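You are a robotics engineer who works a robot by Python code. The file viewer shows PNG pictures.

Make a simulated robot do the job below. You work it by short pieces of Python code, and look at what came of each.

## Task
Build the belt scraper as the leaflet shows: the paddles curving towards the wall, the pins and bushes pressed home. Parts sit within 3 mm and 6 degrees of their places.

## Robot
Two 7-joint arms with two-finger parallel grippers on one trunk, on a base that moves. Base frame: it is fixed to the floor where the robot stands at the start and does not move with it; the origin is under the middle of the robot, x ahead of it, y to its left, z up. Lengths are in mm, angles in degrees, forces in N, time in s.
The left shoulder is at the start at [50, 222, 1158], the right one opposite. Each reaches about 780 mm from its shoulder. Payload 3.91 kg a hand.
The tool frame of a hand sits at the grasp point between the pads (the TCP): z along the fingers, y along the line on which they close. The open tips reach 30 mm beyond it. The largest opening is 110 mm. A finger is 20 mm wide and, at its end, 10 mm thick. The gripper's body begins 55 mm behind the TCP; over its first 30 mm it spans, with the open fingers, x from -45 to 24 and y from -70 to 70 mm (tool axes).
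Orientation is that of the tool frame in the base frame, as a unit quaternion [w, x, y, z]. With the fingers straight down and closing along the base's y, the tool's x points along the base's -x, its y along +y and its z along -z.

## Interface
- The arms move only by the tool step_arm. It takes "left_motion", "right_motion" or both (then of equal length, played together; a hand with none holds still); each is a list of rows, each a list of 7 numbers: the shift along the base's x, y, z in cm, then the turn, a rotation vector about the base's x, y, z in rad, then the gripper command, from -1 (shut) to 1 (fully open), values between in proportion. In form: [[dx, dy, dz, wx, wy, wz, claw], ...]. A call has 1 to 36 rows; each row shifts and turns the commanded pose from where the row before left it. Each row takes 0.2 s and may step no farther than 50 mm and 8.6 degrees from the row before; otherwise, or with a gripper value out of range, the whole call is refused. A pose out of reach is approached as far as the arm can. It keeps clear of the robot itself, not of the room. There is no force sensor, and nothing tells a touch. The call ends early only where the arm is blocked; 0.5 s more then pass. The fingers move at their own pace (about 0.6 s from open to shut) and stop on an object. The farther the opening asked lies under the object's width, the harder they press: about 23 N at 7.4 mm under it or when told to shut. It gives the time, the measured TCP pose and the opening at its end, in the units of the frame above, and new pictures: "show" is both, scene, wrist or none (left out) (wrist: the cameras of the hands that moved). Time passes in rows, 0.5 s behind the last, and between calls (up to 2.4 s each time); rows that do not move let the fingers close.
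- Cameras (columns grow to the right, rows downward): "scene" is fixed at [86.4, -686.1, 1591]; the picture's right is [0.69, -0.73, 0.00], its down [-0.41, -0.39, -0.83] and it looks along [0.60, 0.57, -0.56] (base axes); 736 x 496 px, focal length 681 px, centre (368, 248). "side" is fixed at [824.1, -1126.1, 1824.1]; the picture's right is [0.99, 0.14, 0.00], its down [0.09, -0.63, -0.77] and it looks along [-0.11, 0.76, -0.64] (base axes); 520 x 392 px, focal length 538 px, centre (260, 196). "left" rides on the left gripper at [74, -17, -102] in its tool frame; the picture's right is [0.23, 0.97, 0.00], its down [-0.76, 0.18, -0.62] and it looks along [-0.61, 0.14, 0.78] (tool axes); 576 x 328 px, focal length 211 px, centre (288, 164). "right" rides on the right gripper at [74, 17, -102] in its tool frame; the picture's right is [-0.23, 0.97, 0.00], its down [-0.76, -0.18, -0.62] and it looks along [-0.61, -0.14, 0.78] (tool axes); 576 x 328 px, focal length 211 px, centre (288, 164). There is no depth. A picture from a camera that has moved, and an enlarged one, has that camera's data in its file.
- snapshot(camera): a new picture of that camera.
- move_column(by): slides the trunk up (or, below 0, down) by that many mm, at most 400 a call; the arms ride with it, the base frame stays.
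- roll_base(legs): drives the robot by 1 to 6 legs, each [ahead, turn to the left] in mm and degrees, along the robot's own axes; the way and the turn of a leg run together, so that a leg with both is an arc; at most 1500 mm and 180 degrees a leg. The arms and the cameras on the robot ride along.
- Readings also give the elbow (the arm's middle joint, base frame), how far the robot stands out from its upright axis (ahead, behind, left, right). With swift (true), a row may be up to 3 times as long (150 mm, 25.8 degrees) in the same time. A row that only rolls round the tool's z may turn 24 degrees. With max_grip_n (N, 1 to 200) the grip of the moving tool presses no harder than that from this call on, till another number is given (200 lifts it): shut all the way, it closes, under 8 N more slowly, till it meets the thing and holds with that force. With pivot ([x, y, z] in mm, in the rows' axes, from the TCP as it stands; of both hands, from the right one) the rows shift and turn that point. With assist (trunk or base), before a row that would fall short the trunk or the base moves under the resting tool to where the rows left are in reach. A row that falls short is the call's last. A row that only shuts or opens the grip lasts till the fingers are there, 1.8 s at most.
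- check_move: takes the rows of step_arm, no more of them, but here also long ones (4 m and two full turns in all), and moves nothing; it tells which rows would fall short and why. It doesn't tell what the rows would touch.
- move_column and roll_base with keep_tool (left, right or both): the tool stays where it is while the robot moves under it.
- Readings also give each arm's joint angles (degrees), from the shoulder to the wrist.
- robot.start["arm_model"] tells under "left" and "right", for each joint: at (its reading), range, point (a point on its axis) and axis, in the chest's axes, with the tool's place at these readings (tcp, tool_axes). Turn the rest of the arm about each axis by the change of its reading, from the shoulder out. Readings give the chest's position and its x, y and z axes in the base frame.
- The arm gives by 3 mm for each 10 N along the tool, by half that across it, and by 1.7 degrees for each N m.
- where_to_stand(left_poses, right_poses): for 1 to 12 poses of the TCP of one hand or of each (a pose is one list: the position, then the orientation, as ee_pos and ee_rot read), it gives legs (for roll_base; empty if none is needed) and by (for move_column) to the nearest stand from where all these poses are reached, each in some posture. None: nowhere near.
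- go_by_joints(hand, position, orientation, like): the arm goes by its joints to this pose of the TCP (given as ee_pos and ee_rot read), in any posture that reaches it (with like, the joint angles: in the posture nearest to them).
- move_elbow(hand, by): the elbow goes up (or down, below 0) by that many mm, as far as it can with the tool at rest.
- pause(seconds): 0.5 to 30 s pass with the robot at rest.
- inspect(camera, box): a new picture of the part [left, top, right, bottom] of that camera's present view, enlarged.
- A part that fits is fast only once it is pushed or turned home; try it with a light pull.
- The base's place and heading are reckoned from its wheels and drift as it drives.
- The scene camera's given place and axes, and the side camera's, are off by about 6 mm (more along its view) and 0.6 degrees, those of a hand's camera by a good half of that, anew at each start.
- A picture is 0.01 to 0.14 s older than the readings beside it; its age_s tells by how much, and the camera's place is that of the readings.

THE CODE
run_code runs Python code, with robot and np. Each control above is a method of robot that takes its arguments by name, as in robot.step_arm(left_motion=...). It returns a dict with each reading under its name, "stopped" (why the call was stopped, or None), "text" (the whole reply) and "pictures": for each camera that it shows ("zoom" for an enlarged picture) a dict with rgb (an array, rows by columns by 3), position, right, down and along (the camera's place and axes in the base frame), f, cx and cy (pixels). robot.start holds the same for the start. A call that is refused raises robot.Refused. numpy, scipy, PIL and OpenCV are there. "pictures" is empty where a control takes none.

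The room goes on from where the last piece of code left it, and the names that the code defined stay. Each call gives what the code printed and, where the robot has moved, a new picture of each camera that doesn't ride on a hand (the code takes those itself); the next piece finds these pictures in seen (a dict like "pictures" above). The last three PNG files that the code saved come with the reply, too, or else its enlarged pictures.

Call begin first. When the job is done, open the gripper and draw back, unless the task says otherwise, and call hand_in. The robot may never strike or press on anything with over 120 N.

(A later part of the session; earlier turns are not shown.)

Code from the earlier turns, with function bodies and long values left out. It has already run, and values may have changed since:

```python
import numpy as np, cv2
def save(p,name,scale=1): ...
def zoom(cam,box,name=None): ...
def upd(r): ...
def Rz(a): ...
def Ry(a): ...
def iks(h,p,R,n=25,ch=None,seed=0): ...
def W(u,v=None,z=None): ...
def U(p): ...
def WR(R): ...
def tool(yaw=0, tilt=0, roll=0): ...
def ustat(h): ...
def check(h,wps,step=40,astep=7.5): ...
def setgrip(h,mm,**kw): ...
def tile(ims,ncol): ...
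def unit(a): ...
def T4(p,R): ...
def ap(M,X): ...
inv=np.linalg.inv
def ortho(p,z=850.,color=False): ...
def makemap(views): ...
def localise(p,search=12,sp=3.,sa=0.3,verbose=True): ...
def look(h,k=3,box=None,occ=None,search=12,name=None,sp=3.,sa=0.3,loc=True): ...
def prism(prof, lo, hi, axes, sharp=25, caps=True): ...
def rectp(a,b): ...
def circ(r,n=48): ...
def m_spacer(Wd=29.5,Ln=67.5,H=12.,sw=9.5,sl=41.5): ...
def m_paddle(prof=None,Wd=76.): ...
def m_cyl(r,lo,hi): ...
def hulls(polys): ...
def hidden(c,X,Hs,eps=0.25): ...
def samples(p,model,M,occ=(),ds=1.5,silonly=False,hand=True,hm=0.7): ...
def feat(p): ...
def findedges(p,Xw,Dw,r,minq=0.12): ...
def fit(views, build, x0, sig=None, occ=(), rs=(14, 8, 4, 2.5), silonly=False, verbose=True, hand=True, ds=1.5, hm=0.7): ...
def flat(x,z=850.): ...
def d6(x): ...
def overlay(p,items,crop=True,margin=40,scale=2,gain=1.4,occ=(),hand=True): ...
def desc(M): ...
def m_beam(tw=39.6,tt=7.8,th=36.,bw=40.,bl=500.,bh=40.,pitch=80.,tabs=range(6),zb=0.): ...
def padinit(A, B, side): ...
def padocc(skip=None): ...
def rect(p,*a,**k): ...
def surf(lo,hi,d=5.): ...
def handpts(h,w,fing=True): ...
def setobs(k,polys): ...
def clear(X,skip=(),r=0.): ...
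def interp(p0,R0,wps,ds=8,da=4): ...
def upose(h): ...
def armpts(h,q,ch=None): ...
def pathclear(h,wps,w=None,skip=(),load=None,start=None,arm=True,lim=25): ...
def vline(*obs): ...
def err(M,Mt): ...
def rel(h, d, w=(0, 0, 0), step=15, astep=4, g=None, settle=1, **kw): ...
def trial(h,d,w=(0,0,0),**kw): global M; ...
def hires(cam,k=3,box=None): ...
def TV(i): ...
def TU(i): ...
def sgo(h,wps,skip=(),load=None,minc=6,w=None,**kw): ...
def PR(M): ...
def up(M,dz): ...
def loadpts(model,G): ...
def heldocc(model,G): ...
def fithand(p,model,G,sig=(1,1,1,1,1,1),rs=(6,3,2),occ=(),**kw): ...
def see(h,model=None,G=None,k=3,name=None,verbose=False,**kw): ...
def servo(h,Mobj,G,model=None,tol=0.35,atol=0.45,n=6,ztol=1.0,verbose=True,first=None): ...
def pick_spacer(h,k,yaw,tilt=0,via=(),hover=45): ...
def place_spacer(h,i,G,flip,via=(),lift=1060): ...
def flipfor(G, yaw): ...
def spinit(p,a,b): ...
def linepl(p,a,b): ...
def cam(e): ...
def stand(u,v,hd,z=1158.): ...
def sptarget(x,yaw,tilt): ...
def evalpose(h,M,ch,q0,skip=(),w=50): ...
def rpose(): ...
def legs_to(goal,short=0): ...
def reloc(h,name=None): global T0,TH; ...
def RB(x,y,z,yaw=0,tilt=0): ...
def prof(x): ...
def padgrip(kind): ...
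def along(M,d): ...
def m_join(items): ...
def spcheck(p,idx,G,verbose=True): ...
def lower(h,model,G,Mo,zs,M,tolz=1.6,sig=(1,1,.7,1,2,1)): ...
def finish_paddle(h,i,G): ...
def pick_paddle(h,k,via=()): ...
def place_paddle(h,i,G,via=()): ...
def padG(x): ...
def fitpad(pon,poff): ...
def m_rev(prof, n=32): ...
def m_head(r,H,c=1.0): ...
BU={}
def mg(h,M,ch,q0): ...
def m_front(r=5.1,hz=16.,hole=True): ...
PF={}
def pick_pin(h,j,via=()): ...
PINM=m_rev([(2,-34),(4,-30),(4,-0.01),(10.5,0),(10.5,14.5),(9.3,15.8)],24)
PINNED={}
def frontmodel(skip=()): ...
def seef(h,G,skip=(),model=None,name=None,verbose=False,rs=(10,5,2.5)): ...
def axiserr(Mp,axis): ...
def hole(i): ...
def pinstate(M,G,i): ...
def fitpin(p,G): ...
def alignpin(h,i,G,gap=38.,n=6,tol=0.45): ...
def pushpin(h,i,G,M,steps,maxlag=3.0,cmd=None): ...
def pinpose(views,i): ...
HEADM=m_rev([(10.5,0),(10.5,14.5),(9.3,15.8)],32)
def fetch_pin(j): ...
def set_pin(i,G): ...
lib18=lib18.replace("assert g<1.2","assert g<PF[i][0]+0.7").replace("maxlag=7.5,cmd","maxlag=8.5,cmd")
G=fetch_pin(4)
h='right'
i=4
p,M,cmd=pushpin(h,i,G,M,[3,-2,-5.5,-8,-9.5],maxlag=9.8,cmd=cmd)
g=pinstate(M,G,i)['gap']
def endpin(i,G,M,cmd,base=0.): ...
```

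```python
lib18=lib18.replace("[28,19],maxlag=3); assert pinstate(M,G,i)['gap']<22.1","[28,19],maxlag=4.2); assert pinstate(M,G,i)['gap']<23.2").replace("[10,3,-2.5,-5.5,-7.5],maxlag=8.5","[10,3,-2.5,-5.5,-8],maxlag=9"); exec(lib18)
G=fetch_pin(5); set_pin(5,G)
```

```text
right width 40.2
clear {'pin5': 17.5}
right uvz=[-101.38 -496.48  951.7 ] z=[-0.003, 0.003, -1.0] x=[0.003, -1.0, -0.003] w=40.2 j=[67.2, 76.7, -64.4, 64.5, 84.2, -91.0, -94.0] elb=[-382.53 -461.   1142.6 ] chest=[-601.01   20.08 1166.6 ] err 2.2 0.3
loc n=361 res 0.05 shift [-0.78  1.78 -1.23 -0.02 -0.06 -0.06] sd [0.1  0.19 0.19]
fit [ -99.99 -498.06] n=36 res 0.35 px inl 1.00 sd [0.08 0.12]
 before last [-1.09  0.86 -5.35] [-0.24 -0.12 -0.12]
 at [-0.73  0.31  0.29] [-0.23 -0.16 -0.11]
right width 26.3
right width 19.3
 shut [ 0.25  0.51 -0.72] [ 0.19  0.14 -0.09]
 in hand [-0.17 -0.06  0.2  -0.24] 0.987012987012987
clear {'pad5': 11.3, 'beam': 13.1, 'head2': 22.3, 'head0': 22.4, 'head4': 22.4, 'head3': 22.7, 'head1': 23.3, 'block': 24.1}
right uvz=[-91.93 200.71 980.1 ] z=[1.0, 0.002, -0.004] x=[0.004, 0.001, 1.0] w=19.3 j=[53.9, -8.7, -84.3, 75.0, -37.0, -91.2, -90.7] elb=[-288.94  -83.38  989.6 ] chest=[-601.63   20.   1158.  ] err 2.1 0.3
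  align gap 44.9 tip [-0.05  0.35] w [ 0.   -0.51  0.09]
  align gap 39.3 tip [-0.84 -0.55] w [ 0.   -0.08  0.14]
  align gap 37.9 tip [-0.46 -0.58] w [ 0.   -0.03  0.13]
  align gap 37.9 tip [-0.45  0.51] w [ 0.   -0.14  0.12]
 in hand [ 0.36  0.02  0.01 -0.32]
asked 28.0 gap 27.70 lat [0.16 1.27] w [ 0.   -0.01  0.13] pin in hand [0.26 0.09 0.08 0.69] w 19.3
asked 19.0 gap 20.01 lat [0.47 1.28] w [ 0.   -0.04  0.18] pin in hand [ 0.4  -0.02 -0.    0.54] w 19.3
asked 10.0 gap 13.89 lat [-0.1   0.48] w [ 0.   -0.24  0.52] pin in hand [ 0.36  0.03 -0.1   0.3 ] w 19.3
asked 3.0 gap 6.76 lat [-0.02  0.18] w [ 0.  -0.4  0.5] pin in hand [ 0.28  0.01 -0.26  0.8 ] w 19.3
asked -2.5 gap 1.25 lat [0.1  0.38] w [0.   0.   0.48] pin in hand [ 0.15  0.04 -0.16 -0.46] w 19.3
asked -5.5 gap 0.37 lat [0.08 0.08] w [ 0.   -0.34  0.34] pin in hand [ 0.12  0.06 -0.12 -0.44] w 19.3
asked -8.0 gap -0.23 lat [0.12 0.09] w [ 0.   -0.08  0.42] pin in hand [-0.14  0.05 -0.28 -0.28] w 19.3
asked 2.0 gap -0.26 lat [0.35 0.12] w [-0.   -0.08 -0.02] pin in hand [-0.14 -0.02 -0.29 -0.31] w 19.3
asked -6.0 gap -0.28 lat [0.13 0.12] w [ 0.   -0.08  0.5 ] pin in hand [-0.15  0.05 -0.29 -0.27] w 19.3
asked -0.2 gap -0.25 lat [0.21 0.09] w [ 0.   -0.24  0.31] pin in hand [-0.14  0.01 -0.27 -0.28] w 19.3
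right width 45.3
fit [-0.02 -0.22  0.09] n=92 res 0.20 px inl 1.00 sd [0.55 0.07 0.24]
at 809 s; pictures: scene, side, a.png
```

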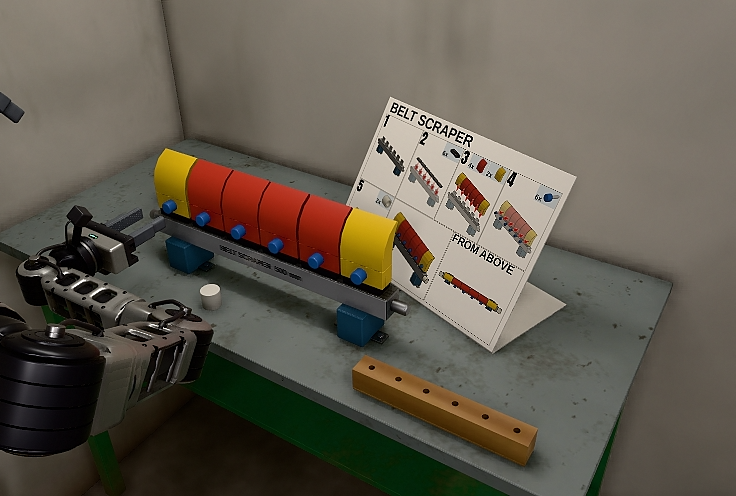

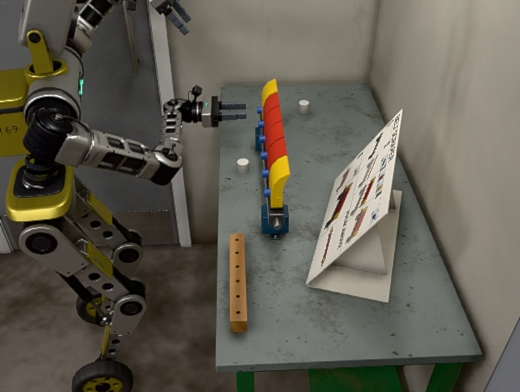

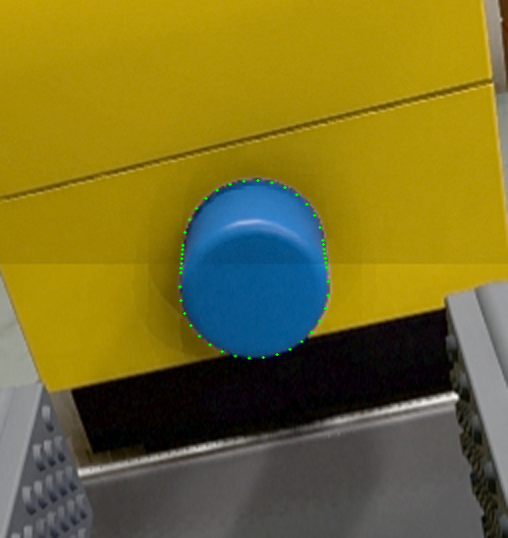

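```python
sgo('right',[((-110,200,985),None),((-112,-260,990),None),((-125,-320,1010),tool(150,-40)),((-130,-300,1060),tool(90)),((-200,-180,1130),tool(20))])
def bushgrip(al,t=14.):
    R=tool(0,al); return T4(np.array([0,0,t])-30*R[:,2],R)    # tool in the bush's frame
def bushat(s,gap,roll):
    # s=+1 left end; roll 0: camera on top, roll 90: camera towards the robot
    z=np.array([0,s,0.]); xc=np.array([-np.sin(np.radians(roll)),0,np.cos(np.radians(roll))]); x=-xc
    return T4([0.13,s*(250.3+gap),930],np.c_[x,np.cross(z,x),z])
for S in [(-378,0,0,1158),(-400,-20,0,1120)]:
    ch=stand(*S); print(S)
    for al in (20,):
        print(' pick1',evalpose('right',T4([BU[1][0],BU[1][1],850],np.eye(3))@bushgrip(al),ch,[100,20,-90,120,90,-80,80],skip=('table','bush1'),w=50))
        print(' pick2',evalpose('left',T4([BU[2][0],BU[2][1],850],Rz(20))@bushgrip(al),ch,[90,50,-90,90,90,-80,40],skip=('table','bush2'),w=50))
        for hh,s in (('left',1),('right',-1)):
            for roll in (0,30,60,90):
                for gap in (35,):
                    Mt=bushat(s,gap,roll)@bushgrip(al); o=iks(hh,W(Mt[:3,3]),WR(Mt[:3,:3]),n=14,ch=ch)
                    o=[t for t in o if t[1][0]>0]
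                    for m,q,e in o[:2]: print('  ',hh,al,roll,round(m),evalpose(hh,Mt,ch,q,skip=('bush1','bush2'),w=34),U(e))
```

```text
right uvz=[-200.51 -179.04 1127.4 ] z=[0.0, -0.006, -1.0] x=[-0.939, -0.344, 0.002] w=45.3 j=[107.8, 61.7, -79.0, 114.1, 109.4, -110.7, 46.1] elb=[-322.25 -416.44 1210.5 ] chest=[-600.73   19.93 1159.8 ] err 2.8 0.4
(-378, 0, 0, 1158)
 pick1 e=0.0 q=[  87.   -3. -106.  114.   63.  -87.  122.] hand beam 30 arm pad0 20
 pick2 e=0.0 q=[ 82.  66. -95.  90.  71. -64.  51.] hand beam 45 arm head5 59
   left 20 0 36 e=0.0 q=[  37.   78.  -56.   85.  -26.   79. -106.] hand beam 16 arm door 40 [-271.78  509.71 1101.86]
   left 20 0 36 e=0.0 q=[  34.   77.  -53.   85.  -27.   79. -106.] hand beam 16 arm door 41 [-272.81  509.32 1098.9 ]
   left 20 30 29 e=0.0 q=[  30.   84.  -56.   91.  -15.   68. -143.] hand beam 16 arm door 33 [-295.61  516.74 1123.75]
   left 20 30 28 e=0.0 q=[  31.   84.  -58.   91.  -15.   67. -144.] hand beam 16 arm door 33 [-295.22  516.79 1124.54]
   left 20 60 7 e=0.0 q=[   4.   23.   36.   93.  -77.  108. -134.] hand beam 16 arm table 22 [-295.26  350.07  890.5 ]
   left 20 60 6 e=0.0 q=[   4.   22.   36.   93.  102. -109.   46.] hand beam 16 arm table 21 [-292.67  346.64  889.21]
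   left 20 90 7 e=0.0 q=[   4.   17.   40.   90.  106. -108.   15.] hand beam 16 arm table 5 [-293.5   323.95  879.73]
   left 20 90 6 e=0.0 q=[   2.   20.   37.   90.  -72.  106. -166.] hand beam 16 arm table 7 [-301.97  334.04  882.7 ]
   right 20 0 36 e=0.0 q=[  37.   78.  -56.   85.  -26.   79. -106.] hand beam 16 arm block 73 [-271.88 -509.75 1102.01]
   right 20 0 36 e=0.0 q=[  35.   78.  -53.   85.  -27.   79. -106.] hand beam 16 arm block 73 [-272.87 -509.38 1099.18]
   right 20 30 29 e=0.0 q=[  30.   84.  -56.   91.  -15.   67. -143.] hand beam 16 arm block 63 [-295.63 -516.76 1123.97]
   right 20 30 28 e=0.0 q=[  31.   84.  -58.   91.  -15.   67. -144.] hand beam 16 arm block 63 [-295.22 -516.81 1124.78]
   right 20 60 7 e=0.0 q=[   4.   23.   36.   93.  103. -108.   46.] hand block 14 arm block 3 [-295.1  -349.77  890.4 ]
   right 20 60 7 e=0.0 q=[   4.   23.   36.   93.  -77.  108. -134.] hand block 14 arm block 3 [-294.97 -349.53  890.29]
   right 20 90 7 e=0.0 q=[   4.   18.   39.   90.  106. -108.   15.] hand block -2 arm block -15 [-294.56 -325.33  880.12]
   right 20 90 5 e=0.0 q=[   0.   22.   35.   90.  -69.  103. -167.] hand block -2 arm block -14 [-309.85 -343.82  886.25]
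(-400, -20, 0, 1120)
 pick1 e=0.0 q=[  93.   -5. -102.  109.   71.  -86.  117.] hand beam 30 arm pad1 31
 pick2 e=0.0 q=[ 86.  64. -94.  84.  75. -68.  43.] hand beam 45 arm head5 59
   left 20 0 29 e=0.0 q=[  44.   76.  -54.   79.  -28.   86. -101.] hand beam 16 arm door 63 [-281.6   487.26 1064.89]
   left 20 0 28 e=0.0 q=[ 39.  75. -48.  79. -29.  87. -99.] hand beam 16 arm door 64 [-282.76  486.29 1058.78]
   left 20 30 36 e=0.0 q=[  35.   83.  -53.   87.  -18.   73. -136.] hand beam 16 arm door 52 [-311.35  495.96 1085.57]
   left 20 30 36 e=0.0 q=[  35.   83.  -53.   87.  -18.   73. -136.] hand beam 16 arm door 52 [-311.34  495.97 1085.63]
   left 20 60 21 e=0.0 q=[   1.   41.   24.   90.  -61.   94. -135.] hand beam 16 arm table 33 [-326.04  402.82  900.56]
   left 20 60 10 e=0.0 q=[   8.   30.   32.   90.  108. -105.   49.] hand beam 16 arm table 19 [-297.11  362.12  873.81]
   left 20 90 9 e=0.0 q=[   8.   24.   37.   87.  -70.  106. -161.] hand beam 16 arm table 2 [-295.78  334.48  858.2 ]
   left 20 90 9 e=0.0 q=[   5.   28.   33.   87.  -65.  101. -163.] hand beam 16 arm table 5 [-310.88  352.67  865.43]
   right 20 0 36 e=0.0 q=[ 42.  76. -53.  87. -29.  79. -97.] hand beam 16 arm block 73 [-282.2  -526.84 1062.07]
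   right 20 0 36 e=0.0 q=[ 40.  75. -50.  87. -29.  79. -97.] hand beam 16 arm block 73 [-282.84 -526.34 1058.95]
   right 20 30 39 e=0.0 q=[  33.   83.  -51.   94.  -19.   66. -133.] hand beam 16 arm block 63 [-310.86 -535.6  1083.16]
   right 20 30 39 e=0.0 q=[  35.   83.  -53.   94.  -19.   66. -133.] hand beam 16 arm block 63 [-310.52 -535.68 1084.17]
   right 20 60 11 e=0.0 q=[   8.   24.   32.   97.  -77.  104. -127.] hand block 14 arm block -4 [-296.36 -373.06  857.38]
   right 20 60 10 e=0.0 q=[   8.   24.   32.   97.  103. -105.   53.] hand block 14 arm block -4 [-294.92 -371.21  856.77]
   right 20 90 13 e=0.0 q=[   6.   19.   35.   95.  -73.  102. -159.] hand block -2 arm block -23 [-303.37 -350.53  846.03]
   right 20 90 11 e=0.0 q=[   3.   24.   31.   95.  -68.   97. -161.] hand block -2 arm block -21 [-319.78 -373.18  853.73]
at 819 s; pictures: scene, side
```

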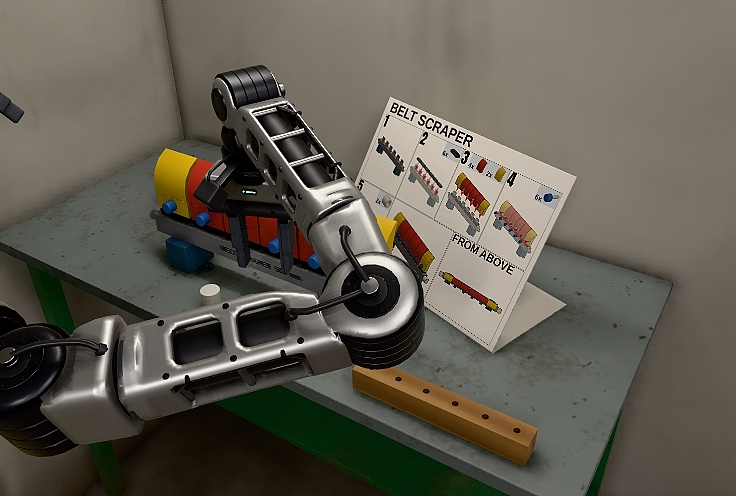

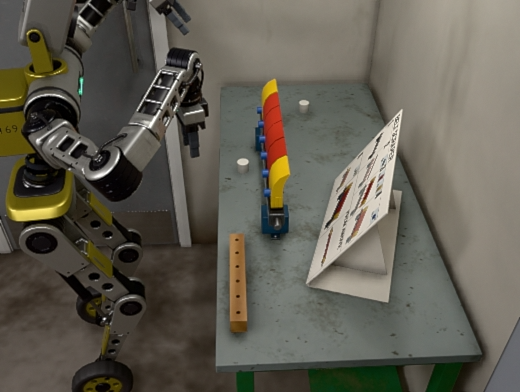

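```python
u,v,hd=rpose(); a=np.degrees(np.arctan2(-15-v,-400-u))
r=upd(robot.roll_base(legs=[[0,float(a-hd)],[float(np.hypot(u+400,v+15)),0],[0,float(-a)]])); print(r['stopped'],rpose())
print(ustat('left')); print(ustat('right'))
q=reloc('right')
BG=bushgrip(20); BUM=m_cyl(16.94,0,31.5)
h='right'; Mo=T4([BU[1][0],BU[1][1],850],np.eye(3)); Mt=Mo@BG
setgrip(h,55)
wps=[((-110,-200,1100),tool(10,10)),((-120,0,1020),tool(0,20)),PR(T4([-15,0,90],np.eye(3))@Mt),PR(up(Mt,45))]
print(pathclear(h,wps+[PR(Mt)],skip=('bush1','table'),lim=40),check(h,wps+[PR(Mt)])['text'])
save(q,'a.png')
```

```text
None [-400.2   -16.03    0.32]
left uvz=[  -3.41  180.26 1238.3 ] z=[0.57, -0.095, -0.816] x=[-0.805, 0.137, -0.578] w=79.9 j=[117.4, 53.8, -69.8, 117.8, 95.2, -99.6, 56.0] elb=[-187.2   439.21 1252.1 ] chest=[-400.95  -15.17 1159.5 ]
right uvz=[ -37.52 -274.96 1128.5 ] z=[-0.002, -0.006, -1.0] x=[-0.982, -0.19, 0.003] w=45.3 j=[107.7, 61.5, -78.9, 113.7, 109.4, -110.8, 45.9] elb=[-197.14 -488.46 1210.  ] chest=[-400.95  -15.17 1159.5 ]
coarse 159 154
loc n=870 res 0.06 shift [-0.44 -0.14  0.58  0.04 -0.04  0.01] sd [0.15 0.11 0.06]
robot was [-400.3   -16.01    0.32] is [-402.52  -13.9     0.26]
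right width 55.2
{'beam': 29.8, 'pad3': 33.5, 'pad4': 33.7, 'head3': 35.4, 'head4': 36.5} every row is in reach
at 823 s; pictures: scene, side, a.png
```

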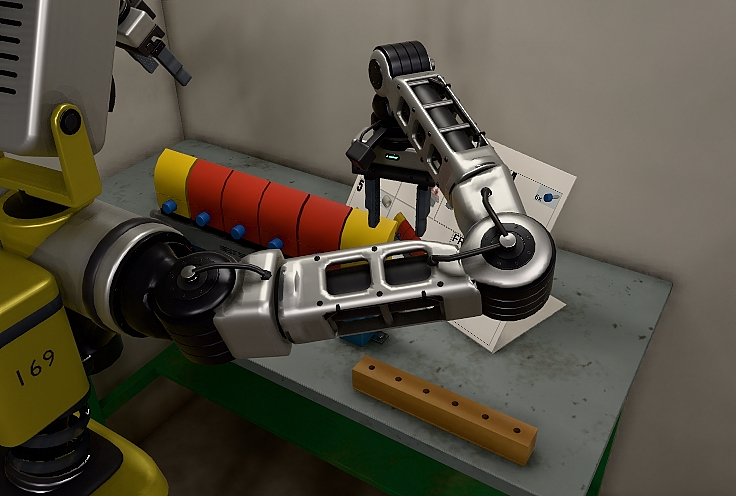

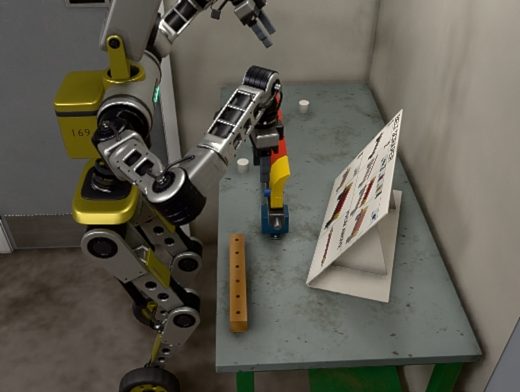

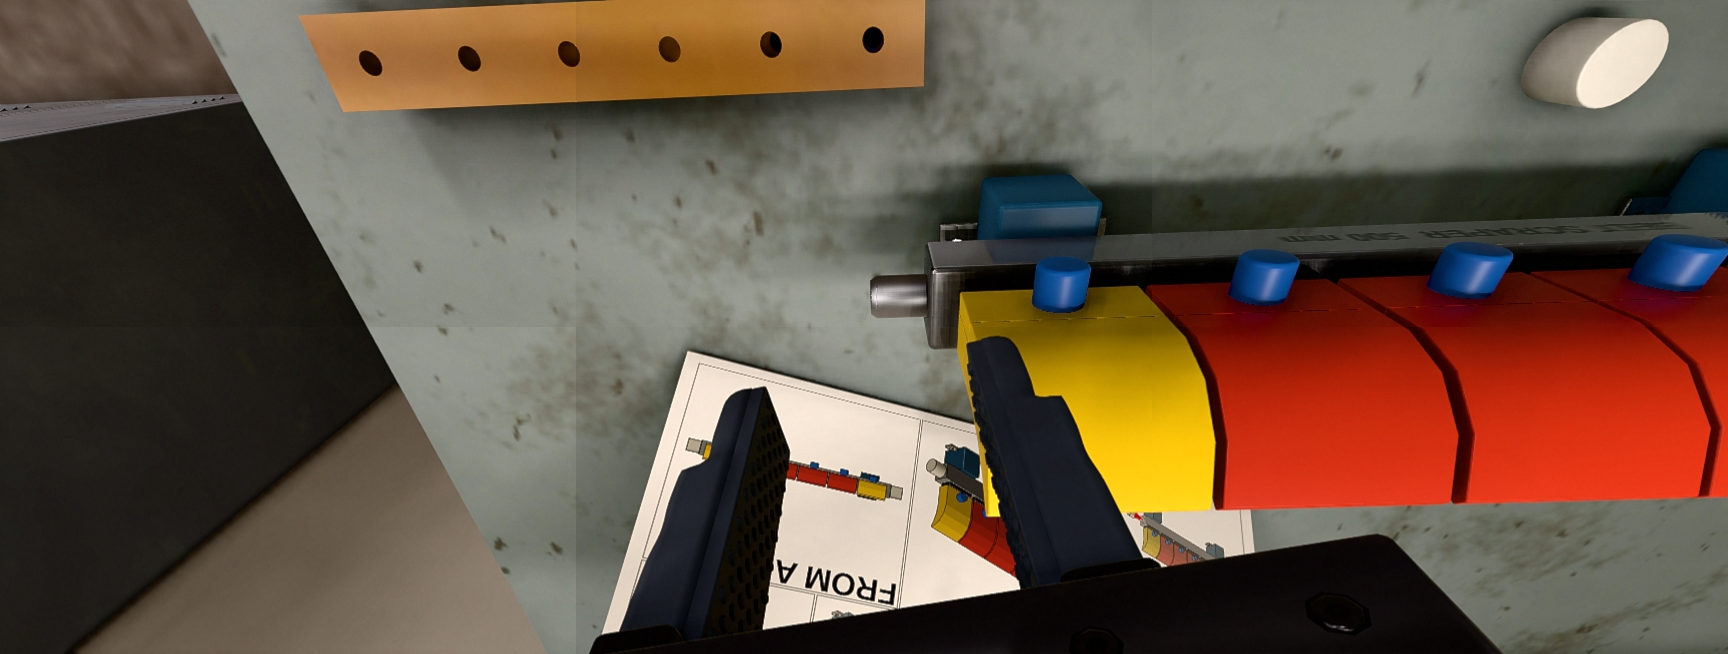

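```python
import inspect as _i
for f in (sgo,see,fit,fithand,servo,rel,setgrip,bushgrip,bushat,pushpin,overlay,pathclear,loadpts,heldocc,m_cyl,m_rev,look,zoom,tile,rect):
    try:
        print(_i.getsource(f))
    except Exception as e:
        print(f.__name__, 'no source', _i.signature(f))
ustat('right'); ustat('left')
print(BG); print(BU)
```

```text
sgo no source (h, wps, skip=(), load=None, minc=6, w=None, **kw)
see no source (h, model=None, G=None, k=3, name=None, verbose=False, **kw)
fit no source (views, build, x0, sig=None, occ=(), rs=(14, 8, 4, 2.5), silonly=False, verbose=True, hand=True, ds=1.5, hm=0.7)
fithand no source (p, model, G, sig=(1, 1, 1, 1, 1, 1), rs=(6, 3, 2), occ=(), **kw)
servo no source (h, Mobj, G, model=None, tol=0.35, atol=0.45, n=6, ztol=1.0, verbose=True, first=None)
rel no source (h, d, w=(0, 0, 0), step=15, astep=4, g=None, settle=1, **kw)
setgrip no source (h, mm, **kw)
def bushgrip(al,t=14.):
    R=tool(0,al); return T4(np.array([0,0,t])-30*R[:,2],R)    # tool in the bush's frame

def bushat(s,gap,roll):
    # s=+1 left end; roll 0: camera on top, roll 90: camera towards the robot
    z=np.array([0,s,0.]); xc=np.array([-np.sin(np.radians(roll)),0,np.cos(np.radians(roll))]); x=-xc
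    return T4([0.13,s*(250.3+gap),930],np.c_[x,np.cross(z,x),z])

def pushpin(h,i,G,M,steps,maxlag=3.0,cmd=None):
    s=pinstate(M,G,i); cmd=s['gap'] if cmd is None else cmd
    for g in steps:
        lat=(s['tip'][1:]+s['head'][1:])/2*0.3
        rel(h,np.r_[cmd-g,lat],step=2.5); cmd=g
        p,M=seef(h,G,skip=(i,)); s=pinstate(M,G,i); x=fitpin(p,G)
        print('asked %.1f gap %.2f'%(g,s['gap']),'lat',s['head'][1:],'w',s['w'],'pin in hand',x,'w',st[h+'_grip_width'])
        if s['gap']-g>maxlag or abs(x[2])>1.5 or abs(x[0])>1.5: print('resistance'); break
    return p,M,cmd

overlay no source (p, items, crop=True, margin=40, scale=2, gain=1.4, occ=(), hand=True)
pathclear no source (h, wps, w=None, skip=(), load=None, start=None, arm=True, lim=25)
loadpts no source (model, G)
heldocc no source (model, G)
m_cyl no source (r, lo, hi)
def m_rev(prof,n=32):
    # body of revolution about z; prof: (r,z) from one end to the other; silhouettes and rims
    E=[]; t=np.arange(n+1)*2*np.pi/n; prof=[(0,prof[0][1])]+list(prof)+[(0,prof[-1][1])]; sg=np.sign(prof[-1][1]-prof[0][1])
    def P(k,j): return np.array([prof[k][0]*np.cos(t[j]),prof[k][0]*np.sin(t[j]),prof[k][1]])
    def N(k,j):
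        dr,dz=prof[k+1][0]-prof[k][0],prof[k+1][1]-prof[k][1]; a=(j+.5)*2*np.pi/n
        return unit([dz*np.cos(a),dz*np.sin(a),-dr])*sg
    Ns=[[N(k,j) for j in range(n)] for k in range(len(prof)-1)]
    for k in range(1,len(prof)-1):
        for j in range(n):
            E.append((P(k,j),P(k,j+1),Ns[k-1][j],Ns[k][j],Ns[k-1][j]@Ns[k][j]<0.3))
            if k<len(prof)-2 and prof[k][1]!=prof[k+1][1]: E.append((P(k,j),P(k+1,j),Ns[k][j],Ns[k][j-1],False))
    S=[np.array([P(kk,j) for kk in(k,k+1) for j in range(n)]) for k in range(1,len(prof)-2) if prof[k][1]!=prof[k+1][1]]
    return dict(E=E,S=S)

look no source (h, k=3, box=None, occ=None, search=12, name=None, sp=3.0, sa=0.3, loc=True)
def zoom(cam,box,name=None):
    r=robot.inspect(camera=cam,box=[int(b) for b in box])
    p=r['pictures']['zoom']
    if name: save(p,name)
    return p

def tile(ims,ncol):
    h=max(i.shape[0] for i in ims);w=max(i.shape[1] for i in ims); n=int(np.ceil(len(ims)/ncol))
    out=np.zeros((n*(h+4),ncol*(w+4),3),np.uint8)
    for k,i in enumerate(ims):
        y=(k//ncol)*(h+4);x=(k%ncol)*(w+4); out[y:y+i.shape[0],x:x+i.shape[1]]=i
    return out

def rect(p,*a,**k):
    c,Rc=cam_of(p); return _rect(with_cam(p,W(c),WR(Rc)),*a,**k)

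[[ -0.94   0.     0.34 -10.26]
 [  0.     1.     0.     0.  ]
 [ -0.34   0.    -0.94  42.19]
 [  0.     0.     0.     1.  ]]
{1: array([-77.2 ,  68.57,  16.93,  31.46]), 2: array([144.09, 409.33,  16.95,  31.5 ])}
at 823 s; pictures: none, as the robot has not moved
```

```python
import glob,os,re
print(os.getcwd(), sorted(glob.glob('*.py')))
src={f:open(f).read() for f in sorted(glob.glob('lib*.py'))}
def showdef(n):
    out=None
    for f,s in src.items():
        for m in re.finditer(r'^def %s\(.*?(?=^\S|\Z)'%n,s,flags=re.S|re.M):
            pass
        ms=list(re.finditer(r'^def %s\(.*\n(?:[ \t].*\n|\n)*'%n,s,flags=re.M))
        if ms: out=(f,ms[-1].group(0))
    print(out[0] if out else n+' none'); 
    if out: print(out[1])
for n in 'sgo see fit fithand servo rel setgrip overlay pathclear loadpts heldocc m_cyl look seef setobs check reloc axiserr'.split(): showdef(n)
```

```text
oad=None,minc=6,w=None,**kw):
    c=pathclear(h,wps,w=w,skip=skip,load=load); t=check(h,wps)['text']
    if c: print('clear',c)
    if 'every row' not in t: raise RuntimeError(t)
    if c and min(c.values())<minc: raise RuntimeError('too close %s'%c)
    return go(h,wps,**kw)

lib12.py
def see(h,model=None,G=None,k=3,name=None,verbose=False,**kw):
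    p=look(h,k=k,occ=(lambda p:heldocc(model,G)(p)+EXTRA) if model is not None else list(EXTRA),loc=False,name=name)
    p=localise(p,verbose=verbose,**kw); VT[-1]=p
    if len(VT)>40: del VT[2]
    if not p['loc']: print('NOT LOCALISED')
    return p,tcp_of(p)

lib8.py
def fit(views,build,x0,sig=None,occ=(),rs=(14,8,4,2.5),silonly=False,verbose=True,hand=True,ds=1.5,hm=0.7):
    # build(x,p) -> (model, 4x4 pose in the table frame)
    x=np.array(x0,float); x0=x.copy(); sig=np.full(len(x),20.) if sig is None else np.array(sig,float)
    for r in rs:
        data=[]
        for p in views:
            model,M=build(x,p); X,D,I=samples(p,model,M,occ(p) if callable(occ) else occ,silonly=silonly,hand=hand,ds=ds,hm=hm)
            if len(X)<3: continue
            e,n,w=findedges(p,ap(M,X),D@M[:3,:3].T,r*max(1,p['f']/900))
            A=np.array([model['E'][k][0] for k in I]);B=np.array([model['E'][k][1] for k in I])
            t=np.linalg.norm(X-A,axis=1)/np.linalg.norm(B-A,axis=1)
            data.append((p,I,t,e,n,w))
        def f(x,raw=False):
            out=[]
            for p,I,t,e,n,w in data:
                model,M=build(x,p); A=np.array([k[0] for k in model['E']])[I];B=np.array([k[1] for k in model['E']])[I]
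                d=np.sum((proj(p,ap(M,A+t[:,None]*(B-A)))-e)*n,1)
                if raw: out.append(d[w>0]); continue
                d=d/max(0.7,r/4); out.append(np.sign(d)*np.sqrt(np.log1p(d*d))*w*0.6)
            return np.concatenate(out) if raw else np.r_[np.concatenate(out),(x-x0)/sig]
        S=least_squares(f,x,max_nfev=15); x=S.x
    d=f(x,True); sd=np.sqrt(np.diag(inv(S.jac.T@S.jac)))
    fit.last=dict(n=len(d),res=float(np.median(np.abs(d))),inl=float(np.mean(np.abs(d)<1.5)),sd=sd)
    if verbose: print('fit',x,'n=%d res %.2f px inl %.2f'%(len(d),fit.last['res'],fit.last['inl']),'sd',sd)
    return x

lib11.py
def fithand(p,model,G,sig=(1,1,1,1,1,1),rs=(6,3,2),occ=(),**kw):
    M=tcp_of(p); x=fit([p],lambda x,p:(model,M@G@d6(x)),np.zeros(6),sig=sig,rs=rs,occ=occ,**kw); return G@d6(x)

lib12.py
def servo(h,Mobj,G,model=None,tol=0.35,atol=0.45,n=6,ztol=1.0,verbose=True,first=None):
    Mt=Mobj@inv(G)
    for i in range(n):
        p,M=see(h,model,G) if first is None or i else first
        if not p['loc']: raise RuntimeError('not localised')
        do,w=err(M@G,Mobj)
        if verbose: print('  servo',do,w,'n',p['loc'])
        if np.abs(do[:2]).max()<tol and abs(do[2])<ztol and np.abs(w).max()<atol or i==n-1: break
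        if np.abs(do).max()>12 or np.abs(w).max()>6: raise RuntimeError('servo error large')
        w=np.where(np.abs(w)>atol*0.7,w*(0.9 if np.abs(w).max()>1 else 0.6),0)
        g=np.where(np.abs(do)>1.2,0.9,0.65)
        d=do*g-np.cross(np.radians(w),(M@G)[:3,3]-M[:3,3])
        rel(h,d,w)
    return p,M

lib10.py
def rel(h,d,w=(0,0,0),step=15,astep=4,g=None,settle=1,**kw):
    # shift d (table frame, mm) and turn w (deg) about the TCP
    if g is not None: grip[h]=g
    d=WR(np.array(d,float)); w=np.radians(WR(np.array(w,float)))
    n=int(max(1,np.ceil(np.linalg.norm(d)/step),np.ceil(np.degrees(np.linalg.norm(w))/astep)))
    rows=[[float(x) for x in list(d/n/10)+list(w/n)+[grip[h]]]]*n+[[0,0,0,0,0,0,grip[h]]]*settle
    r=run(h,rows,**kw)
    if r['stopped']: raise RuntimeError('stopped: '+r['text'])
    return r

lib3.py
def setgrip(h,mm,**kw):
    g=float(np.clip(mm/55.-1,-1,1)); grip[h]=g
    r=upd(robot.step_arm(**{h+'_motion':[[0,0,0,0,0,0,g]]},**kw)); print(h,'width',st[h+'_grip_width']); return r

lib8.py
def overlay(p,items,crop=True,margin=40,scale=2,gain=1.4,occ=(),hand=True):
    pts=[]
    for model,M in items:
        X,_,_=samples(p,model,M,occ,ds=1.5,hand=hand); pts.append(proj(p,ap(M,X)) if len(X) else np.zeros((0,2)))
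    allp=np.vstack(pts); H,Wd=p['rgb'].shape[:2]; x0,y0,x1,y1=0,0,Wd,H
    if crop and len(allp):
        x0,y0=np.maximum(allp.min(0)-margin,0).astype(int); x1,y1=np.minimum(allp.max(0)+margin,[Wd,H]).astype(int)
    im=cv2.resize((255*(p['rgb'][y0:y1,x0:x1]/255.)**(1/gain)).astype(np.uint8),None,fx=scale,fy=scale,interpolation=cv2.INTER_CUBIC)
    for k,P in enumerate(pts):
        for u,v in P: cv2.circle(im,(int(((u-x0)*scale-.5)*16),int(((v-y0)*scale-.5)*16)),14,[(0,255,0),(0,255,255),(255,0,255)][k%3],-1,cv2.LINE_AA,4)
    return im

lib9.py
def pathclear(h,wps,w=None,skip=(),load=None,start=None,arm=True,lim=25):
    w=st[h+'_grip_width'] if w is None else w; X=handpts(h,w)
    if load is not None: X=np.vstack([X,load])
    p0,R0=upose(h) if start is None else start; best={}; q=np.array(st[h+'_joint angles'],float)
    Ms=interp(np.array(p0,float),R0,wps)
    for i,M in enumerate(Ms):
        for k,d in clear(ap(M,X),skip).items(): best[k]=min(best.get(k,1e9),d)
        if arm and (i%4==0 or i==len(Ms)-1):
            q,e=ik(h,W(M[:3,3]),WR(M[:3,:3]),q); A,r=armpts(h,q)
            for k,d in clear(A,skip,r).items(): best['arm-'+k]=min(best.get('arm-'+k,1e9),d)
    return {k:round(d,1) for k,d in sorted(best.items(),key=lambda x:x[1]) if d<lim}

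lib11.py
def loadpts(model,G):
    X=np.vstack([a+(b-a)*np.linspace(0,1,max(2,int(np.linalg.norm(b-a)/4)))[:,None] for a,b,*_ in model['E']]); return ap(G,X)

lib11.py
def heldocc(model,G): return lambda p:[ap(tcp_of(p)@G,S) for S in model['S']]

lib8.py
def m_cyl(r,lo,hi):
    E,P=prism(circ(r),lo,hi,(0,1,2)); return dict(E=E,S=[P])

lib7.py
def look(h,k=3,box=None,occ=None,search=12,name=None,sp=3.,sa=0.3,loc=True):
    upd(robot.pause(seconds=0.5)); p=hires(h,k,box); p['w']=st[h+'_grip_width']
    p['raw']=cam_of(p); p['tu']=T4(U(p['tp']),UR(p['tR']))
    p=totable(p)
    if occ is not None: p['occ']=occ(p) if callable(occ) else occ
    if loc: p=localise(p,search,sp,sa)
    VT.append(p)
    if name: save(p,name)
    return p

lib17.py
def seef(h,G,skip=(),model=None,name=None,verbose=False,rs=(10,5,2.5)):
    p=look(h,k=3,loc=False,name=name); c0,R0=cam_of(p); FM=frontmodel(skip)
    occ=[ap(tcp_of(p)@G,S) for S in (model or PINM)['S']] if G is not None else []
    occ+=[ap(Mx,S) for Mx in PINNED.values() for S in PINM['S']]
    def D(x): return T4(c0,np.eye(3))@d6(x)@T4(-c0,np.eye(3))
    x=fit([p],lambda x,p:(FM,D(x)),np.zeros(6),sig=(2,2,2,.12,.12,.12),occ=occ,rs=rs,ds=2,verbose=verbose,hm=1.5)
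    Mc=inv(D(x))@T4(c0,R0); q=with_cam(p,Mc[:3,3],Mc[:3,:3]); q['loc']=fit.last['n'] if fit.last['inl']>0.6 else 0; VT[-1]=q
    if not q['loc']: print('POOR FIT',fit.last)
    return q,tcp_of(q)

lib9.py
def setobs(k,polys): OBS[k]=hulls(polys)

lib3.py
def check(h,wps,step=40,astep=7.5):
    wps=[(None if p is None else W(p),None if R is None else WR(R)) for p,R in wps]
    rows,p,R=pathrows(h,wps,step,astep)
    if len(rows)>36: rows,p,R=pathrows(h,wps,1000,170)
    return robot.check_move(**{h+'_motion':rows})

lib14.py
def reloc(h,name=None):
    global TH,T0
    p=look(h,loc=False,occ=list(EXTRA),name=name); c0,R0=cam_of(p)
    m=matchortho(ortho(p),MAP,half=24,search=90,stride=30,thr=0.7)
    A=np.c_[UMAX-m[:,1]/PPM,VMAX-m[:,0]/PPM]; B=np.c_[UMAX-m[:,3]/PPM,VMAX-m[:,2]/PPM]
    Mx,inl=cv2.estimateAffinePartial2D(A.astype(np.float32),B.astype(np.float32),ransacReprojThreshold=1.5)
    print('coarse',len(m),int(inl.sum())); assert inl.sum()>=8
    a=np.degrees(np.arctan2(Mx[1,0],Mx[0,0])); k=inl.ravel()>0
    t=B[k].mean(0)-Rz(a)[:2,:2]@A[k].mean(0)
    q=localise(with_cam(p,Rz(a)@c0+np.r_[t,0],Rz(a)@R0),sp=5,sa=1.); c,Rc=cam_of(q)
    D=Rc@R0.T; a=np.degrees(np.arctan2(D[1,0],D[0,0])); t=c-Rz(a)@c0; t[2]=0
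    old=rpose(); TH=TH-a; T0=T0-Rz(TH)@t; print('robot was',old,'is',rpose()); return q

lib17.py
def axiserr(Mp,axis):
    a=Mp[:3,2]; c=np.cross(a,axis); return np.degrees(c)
at 823 s; pictures: none, as the robot has not moved
```

```python
h='right'
sgo(h,wps)
ustat(h)
p,M=see(h,name='a.png',verbose=True)
x=fit([p],lambda x,p:(BUM,T4([x[0],x[1],850],np.eye(3))),BU[1][:2],sig=(3,3),rs=(10,5,2.5))
from PIL import Image
Image.fromarray(overlay(p,[(BUM,T4([x[0],x[1],850],np.eye(3)))],margin=100)).save('b.png')
print(desc(M))
```

```text
clear {'bush1': 24.1}
right uvz=[-87.55  68.26 936.3 ] z=[0.34, -0.004, -0.94] x=[-0.94, 0.0, -0.34] w=55.2 j=[96.1, -3.7, -102.9, 110.5, 72.9, -84.3, 116.9] elb=[ -59.17 -191.57 1186.7 ] chest=[-402.99  -11.67 1160.9 ] err 0.9 0.3
loc n=244 res 0.11 shift [ 0.55 -0.31  0.01  0.03 -0.05 -0.09] sd [0.1  0.13 0.09]
fit [-77.17  68.56] n=107 res 0.22 px inl 0.97 sd [0.06 0.05]
p=[-87.31, 66.55, 936.9] rv=[0.05, 160.04, -0.27]
at 828 s; pictures: scene, side, a.png, b.png
```

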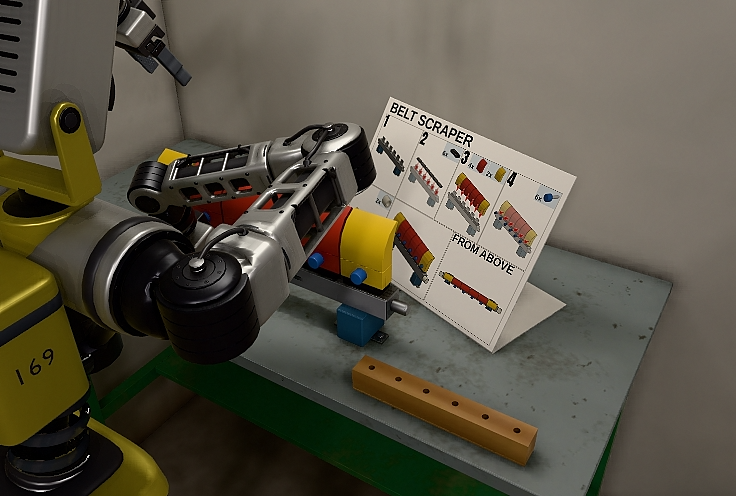

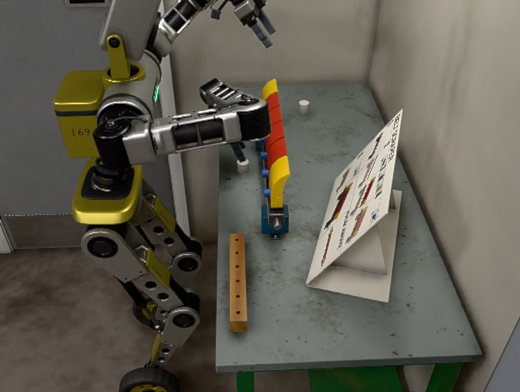

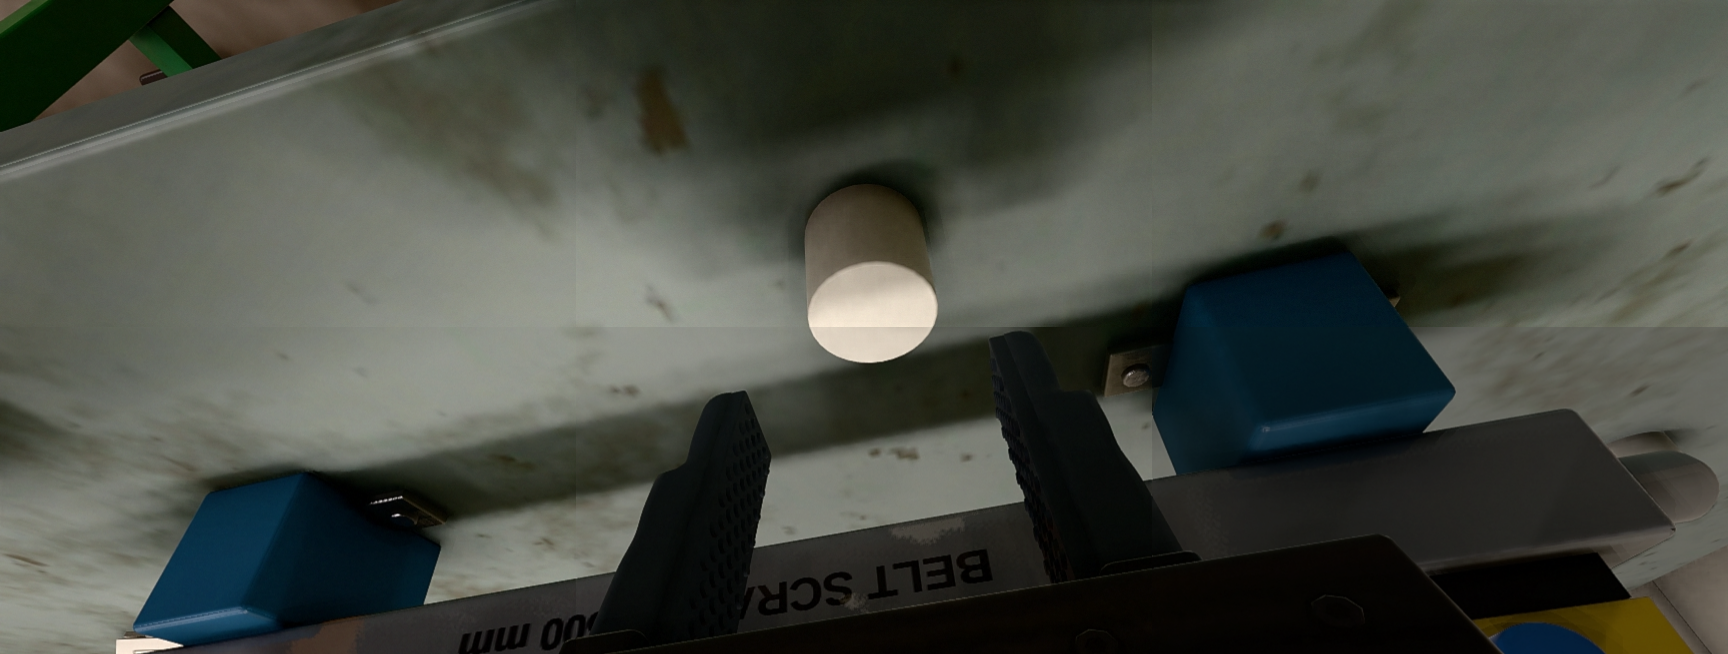

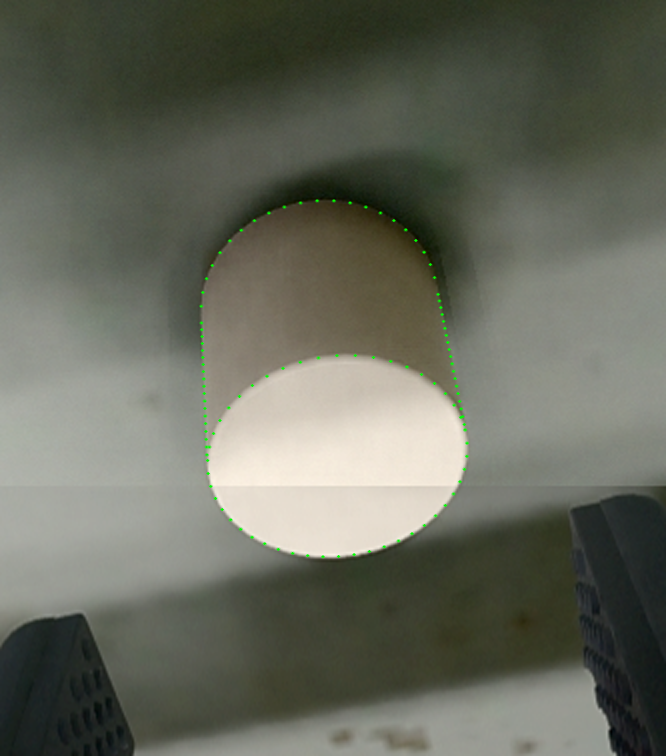

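```python
BG=bushgrip(20,11.); Mo=T4([-77.17,68.56,850],np.eye(3)); Mt=Mo@BG
print(pathclear(h,[PR(Mt)],skip=('bush1',)))
d,w=err(M,up(Mt,20)); print(d,w); rel(h,d,w)
p,M=see(h); d,w=err(M,Mt); print(d,w)
rel(h,d*[0.8,0.8,1],w*0.6,step=8)
p,M=see(h,name='a.png'); print(err(M,Mt)); ustat(h)
```

```text
{'table': 7.6}
[ -0.12   2.01 -27.71] [ 0.18 -0.04  0.06]
[  0.95  -0.83 -20.1 ] [-0.19 -0.38  0.11]
(array([-0.33, -0.26, -0.12]), array([-0.06,  0.4 ,  0.07]))
at 831 s; pictures: scene, side, a.png
```

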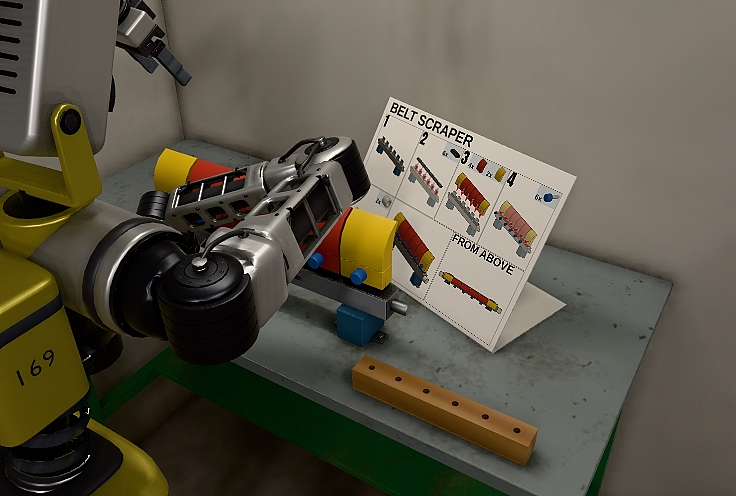

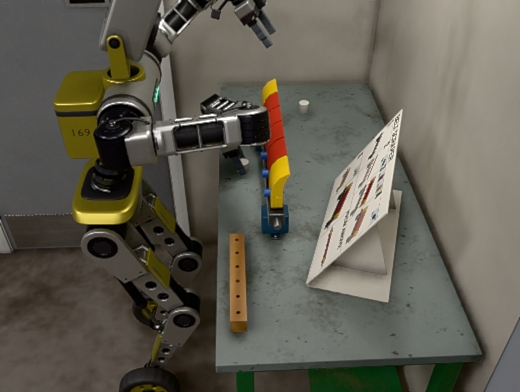

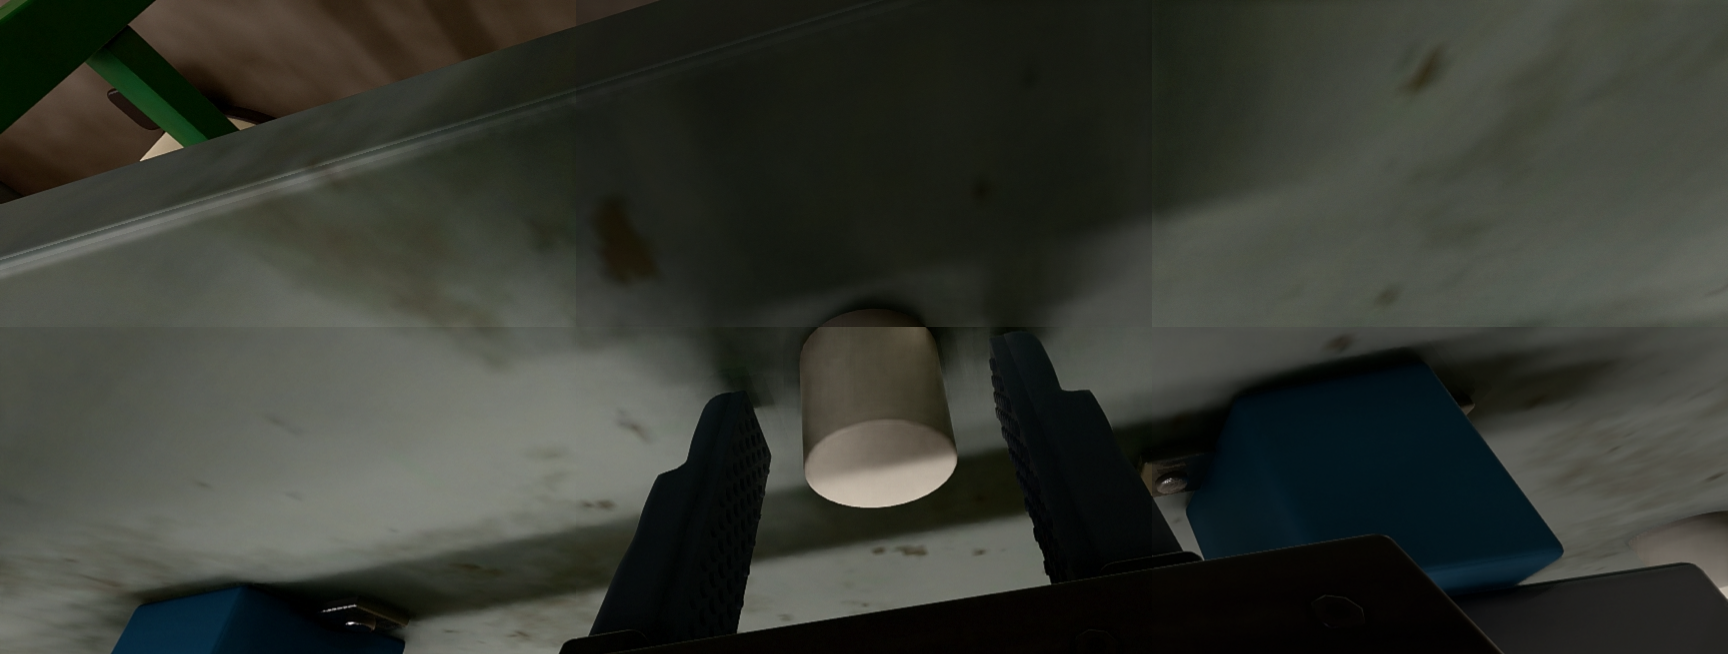

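```python
setgrip(h,38); setgrip(h,0)
p,M=see(h,BUM,inv(BG))
G=inv(M)@Mo; G0=G.copy()
G=fithand(p,BUM,G0,sig=(1,1,1,1,1,.001))
rel(h,[0,0,25],step=8)
p,M=see(h,BUM,G,name='a.png')
G=fithand(p,BUM,G0,sig=(1,1,1,1,1,.001))
Image.fromarray(overlay(p,[(BUM,M@G)],margin=80,scale=3)).save('b.png')
print(ustat(h)); print(desc(M@G))
```

```text
right width 38.3
right width 32.7
fit [-0.39  0.03  0.55 -0.02 -0.14 -0.  ] n=55 res 0.13 px inl 0.96 sd [0.23 0.12 0.18 0.38 0.21 0.  ]
fit [-0.35  0.06  0.45  0.22  0.02  0.  ] n=58 res 0.22 px inl 0.97 sd [0.25 0.14 0.2  0.37 0.22 0.  ]
right uvz=[-85.93  69.77 916.1 ] z=[0.34, -0.002, -0.94] x=[-0.94, 0.001, -0.34] w=32.7 j=[94.9, -4.8, -106.1, 109.3, 70.8, -81.9, 117.9] elb=[ -56.88 -191.31 1176.8 ] chest=[-404.03  -12.79 1159.5 ]
p=[-77.06, 67.93, 875.91] rv=[0.21, 0.03, -0.04]
at 834 s; pictures: scene, side, a.png, b.png
```

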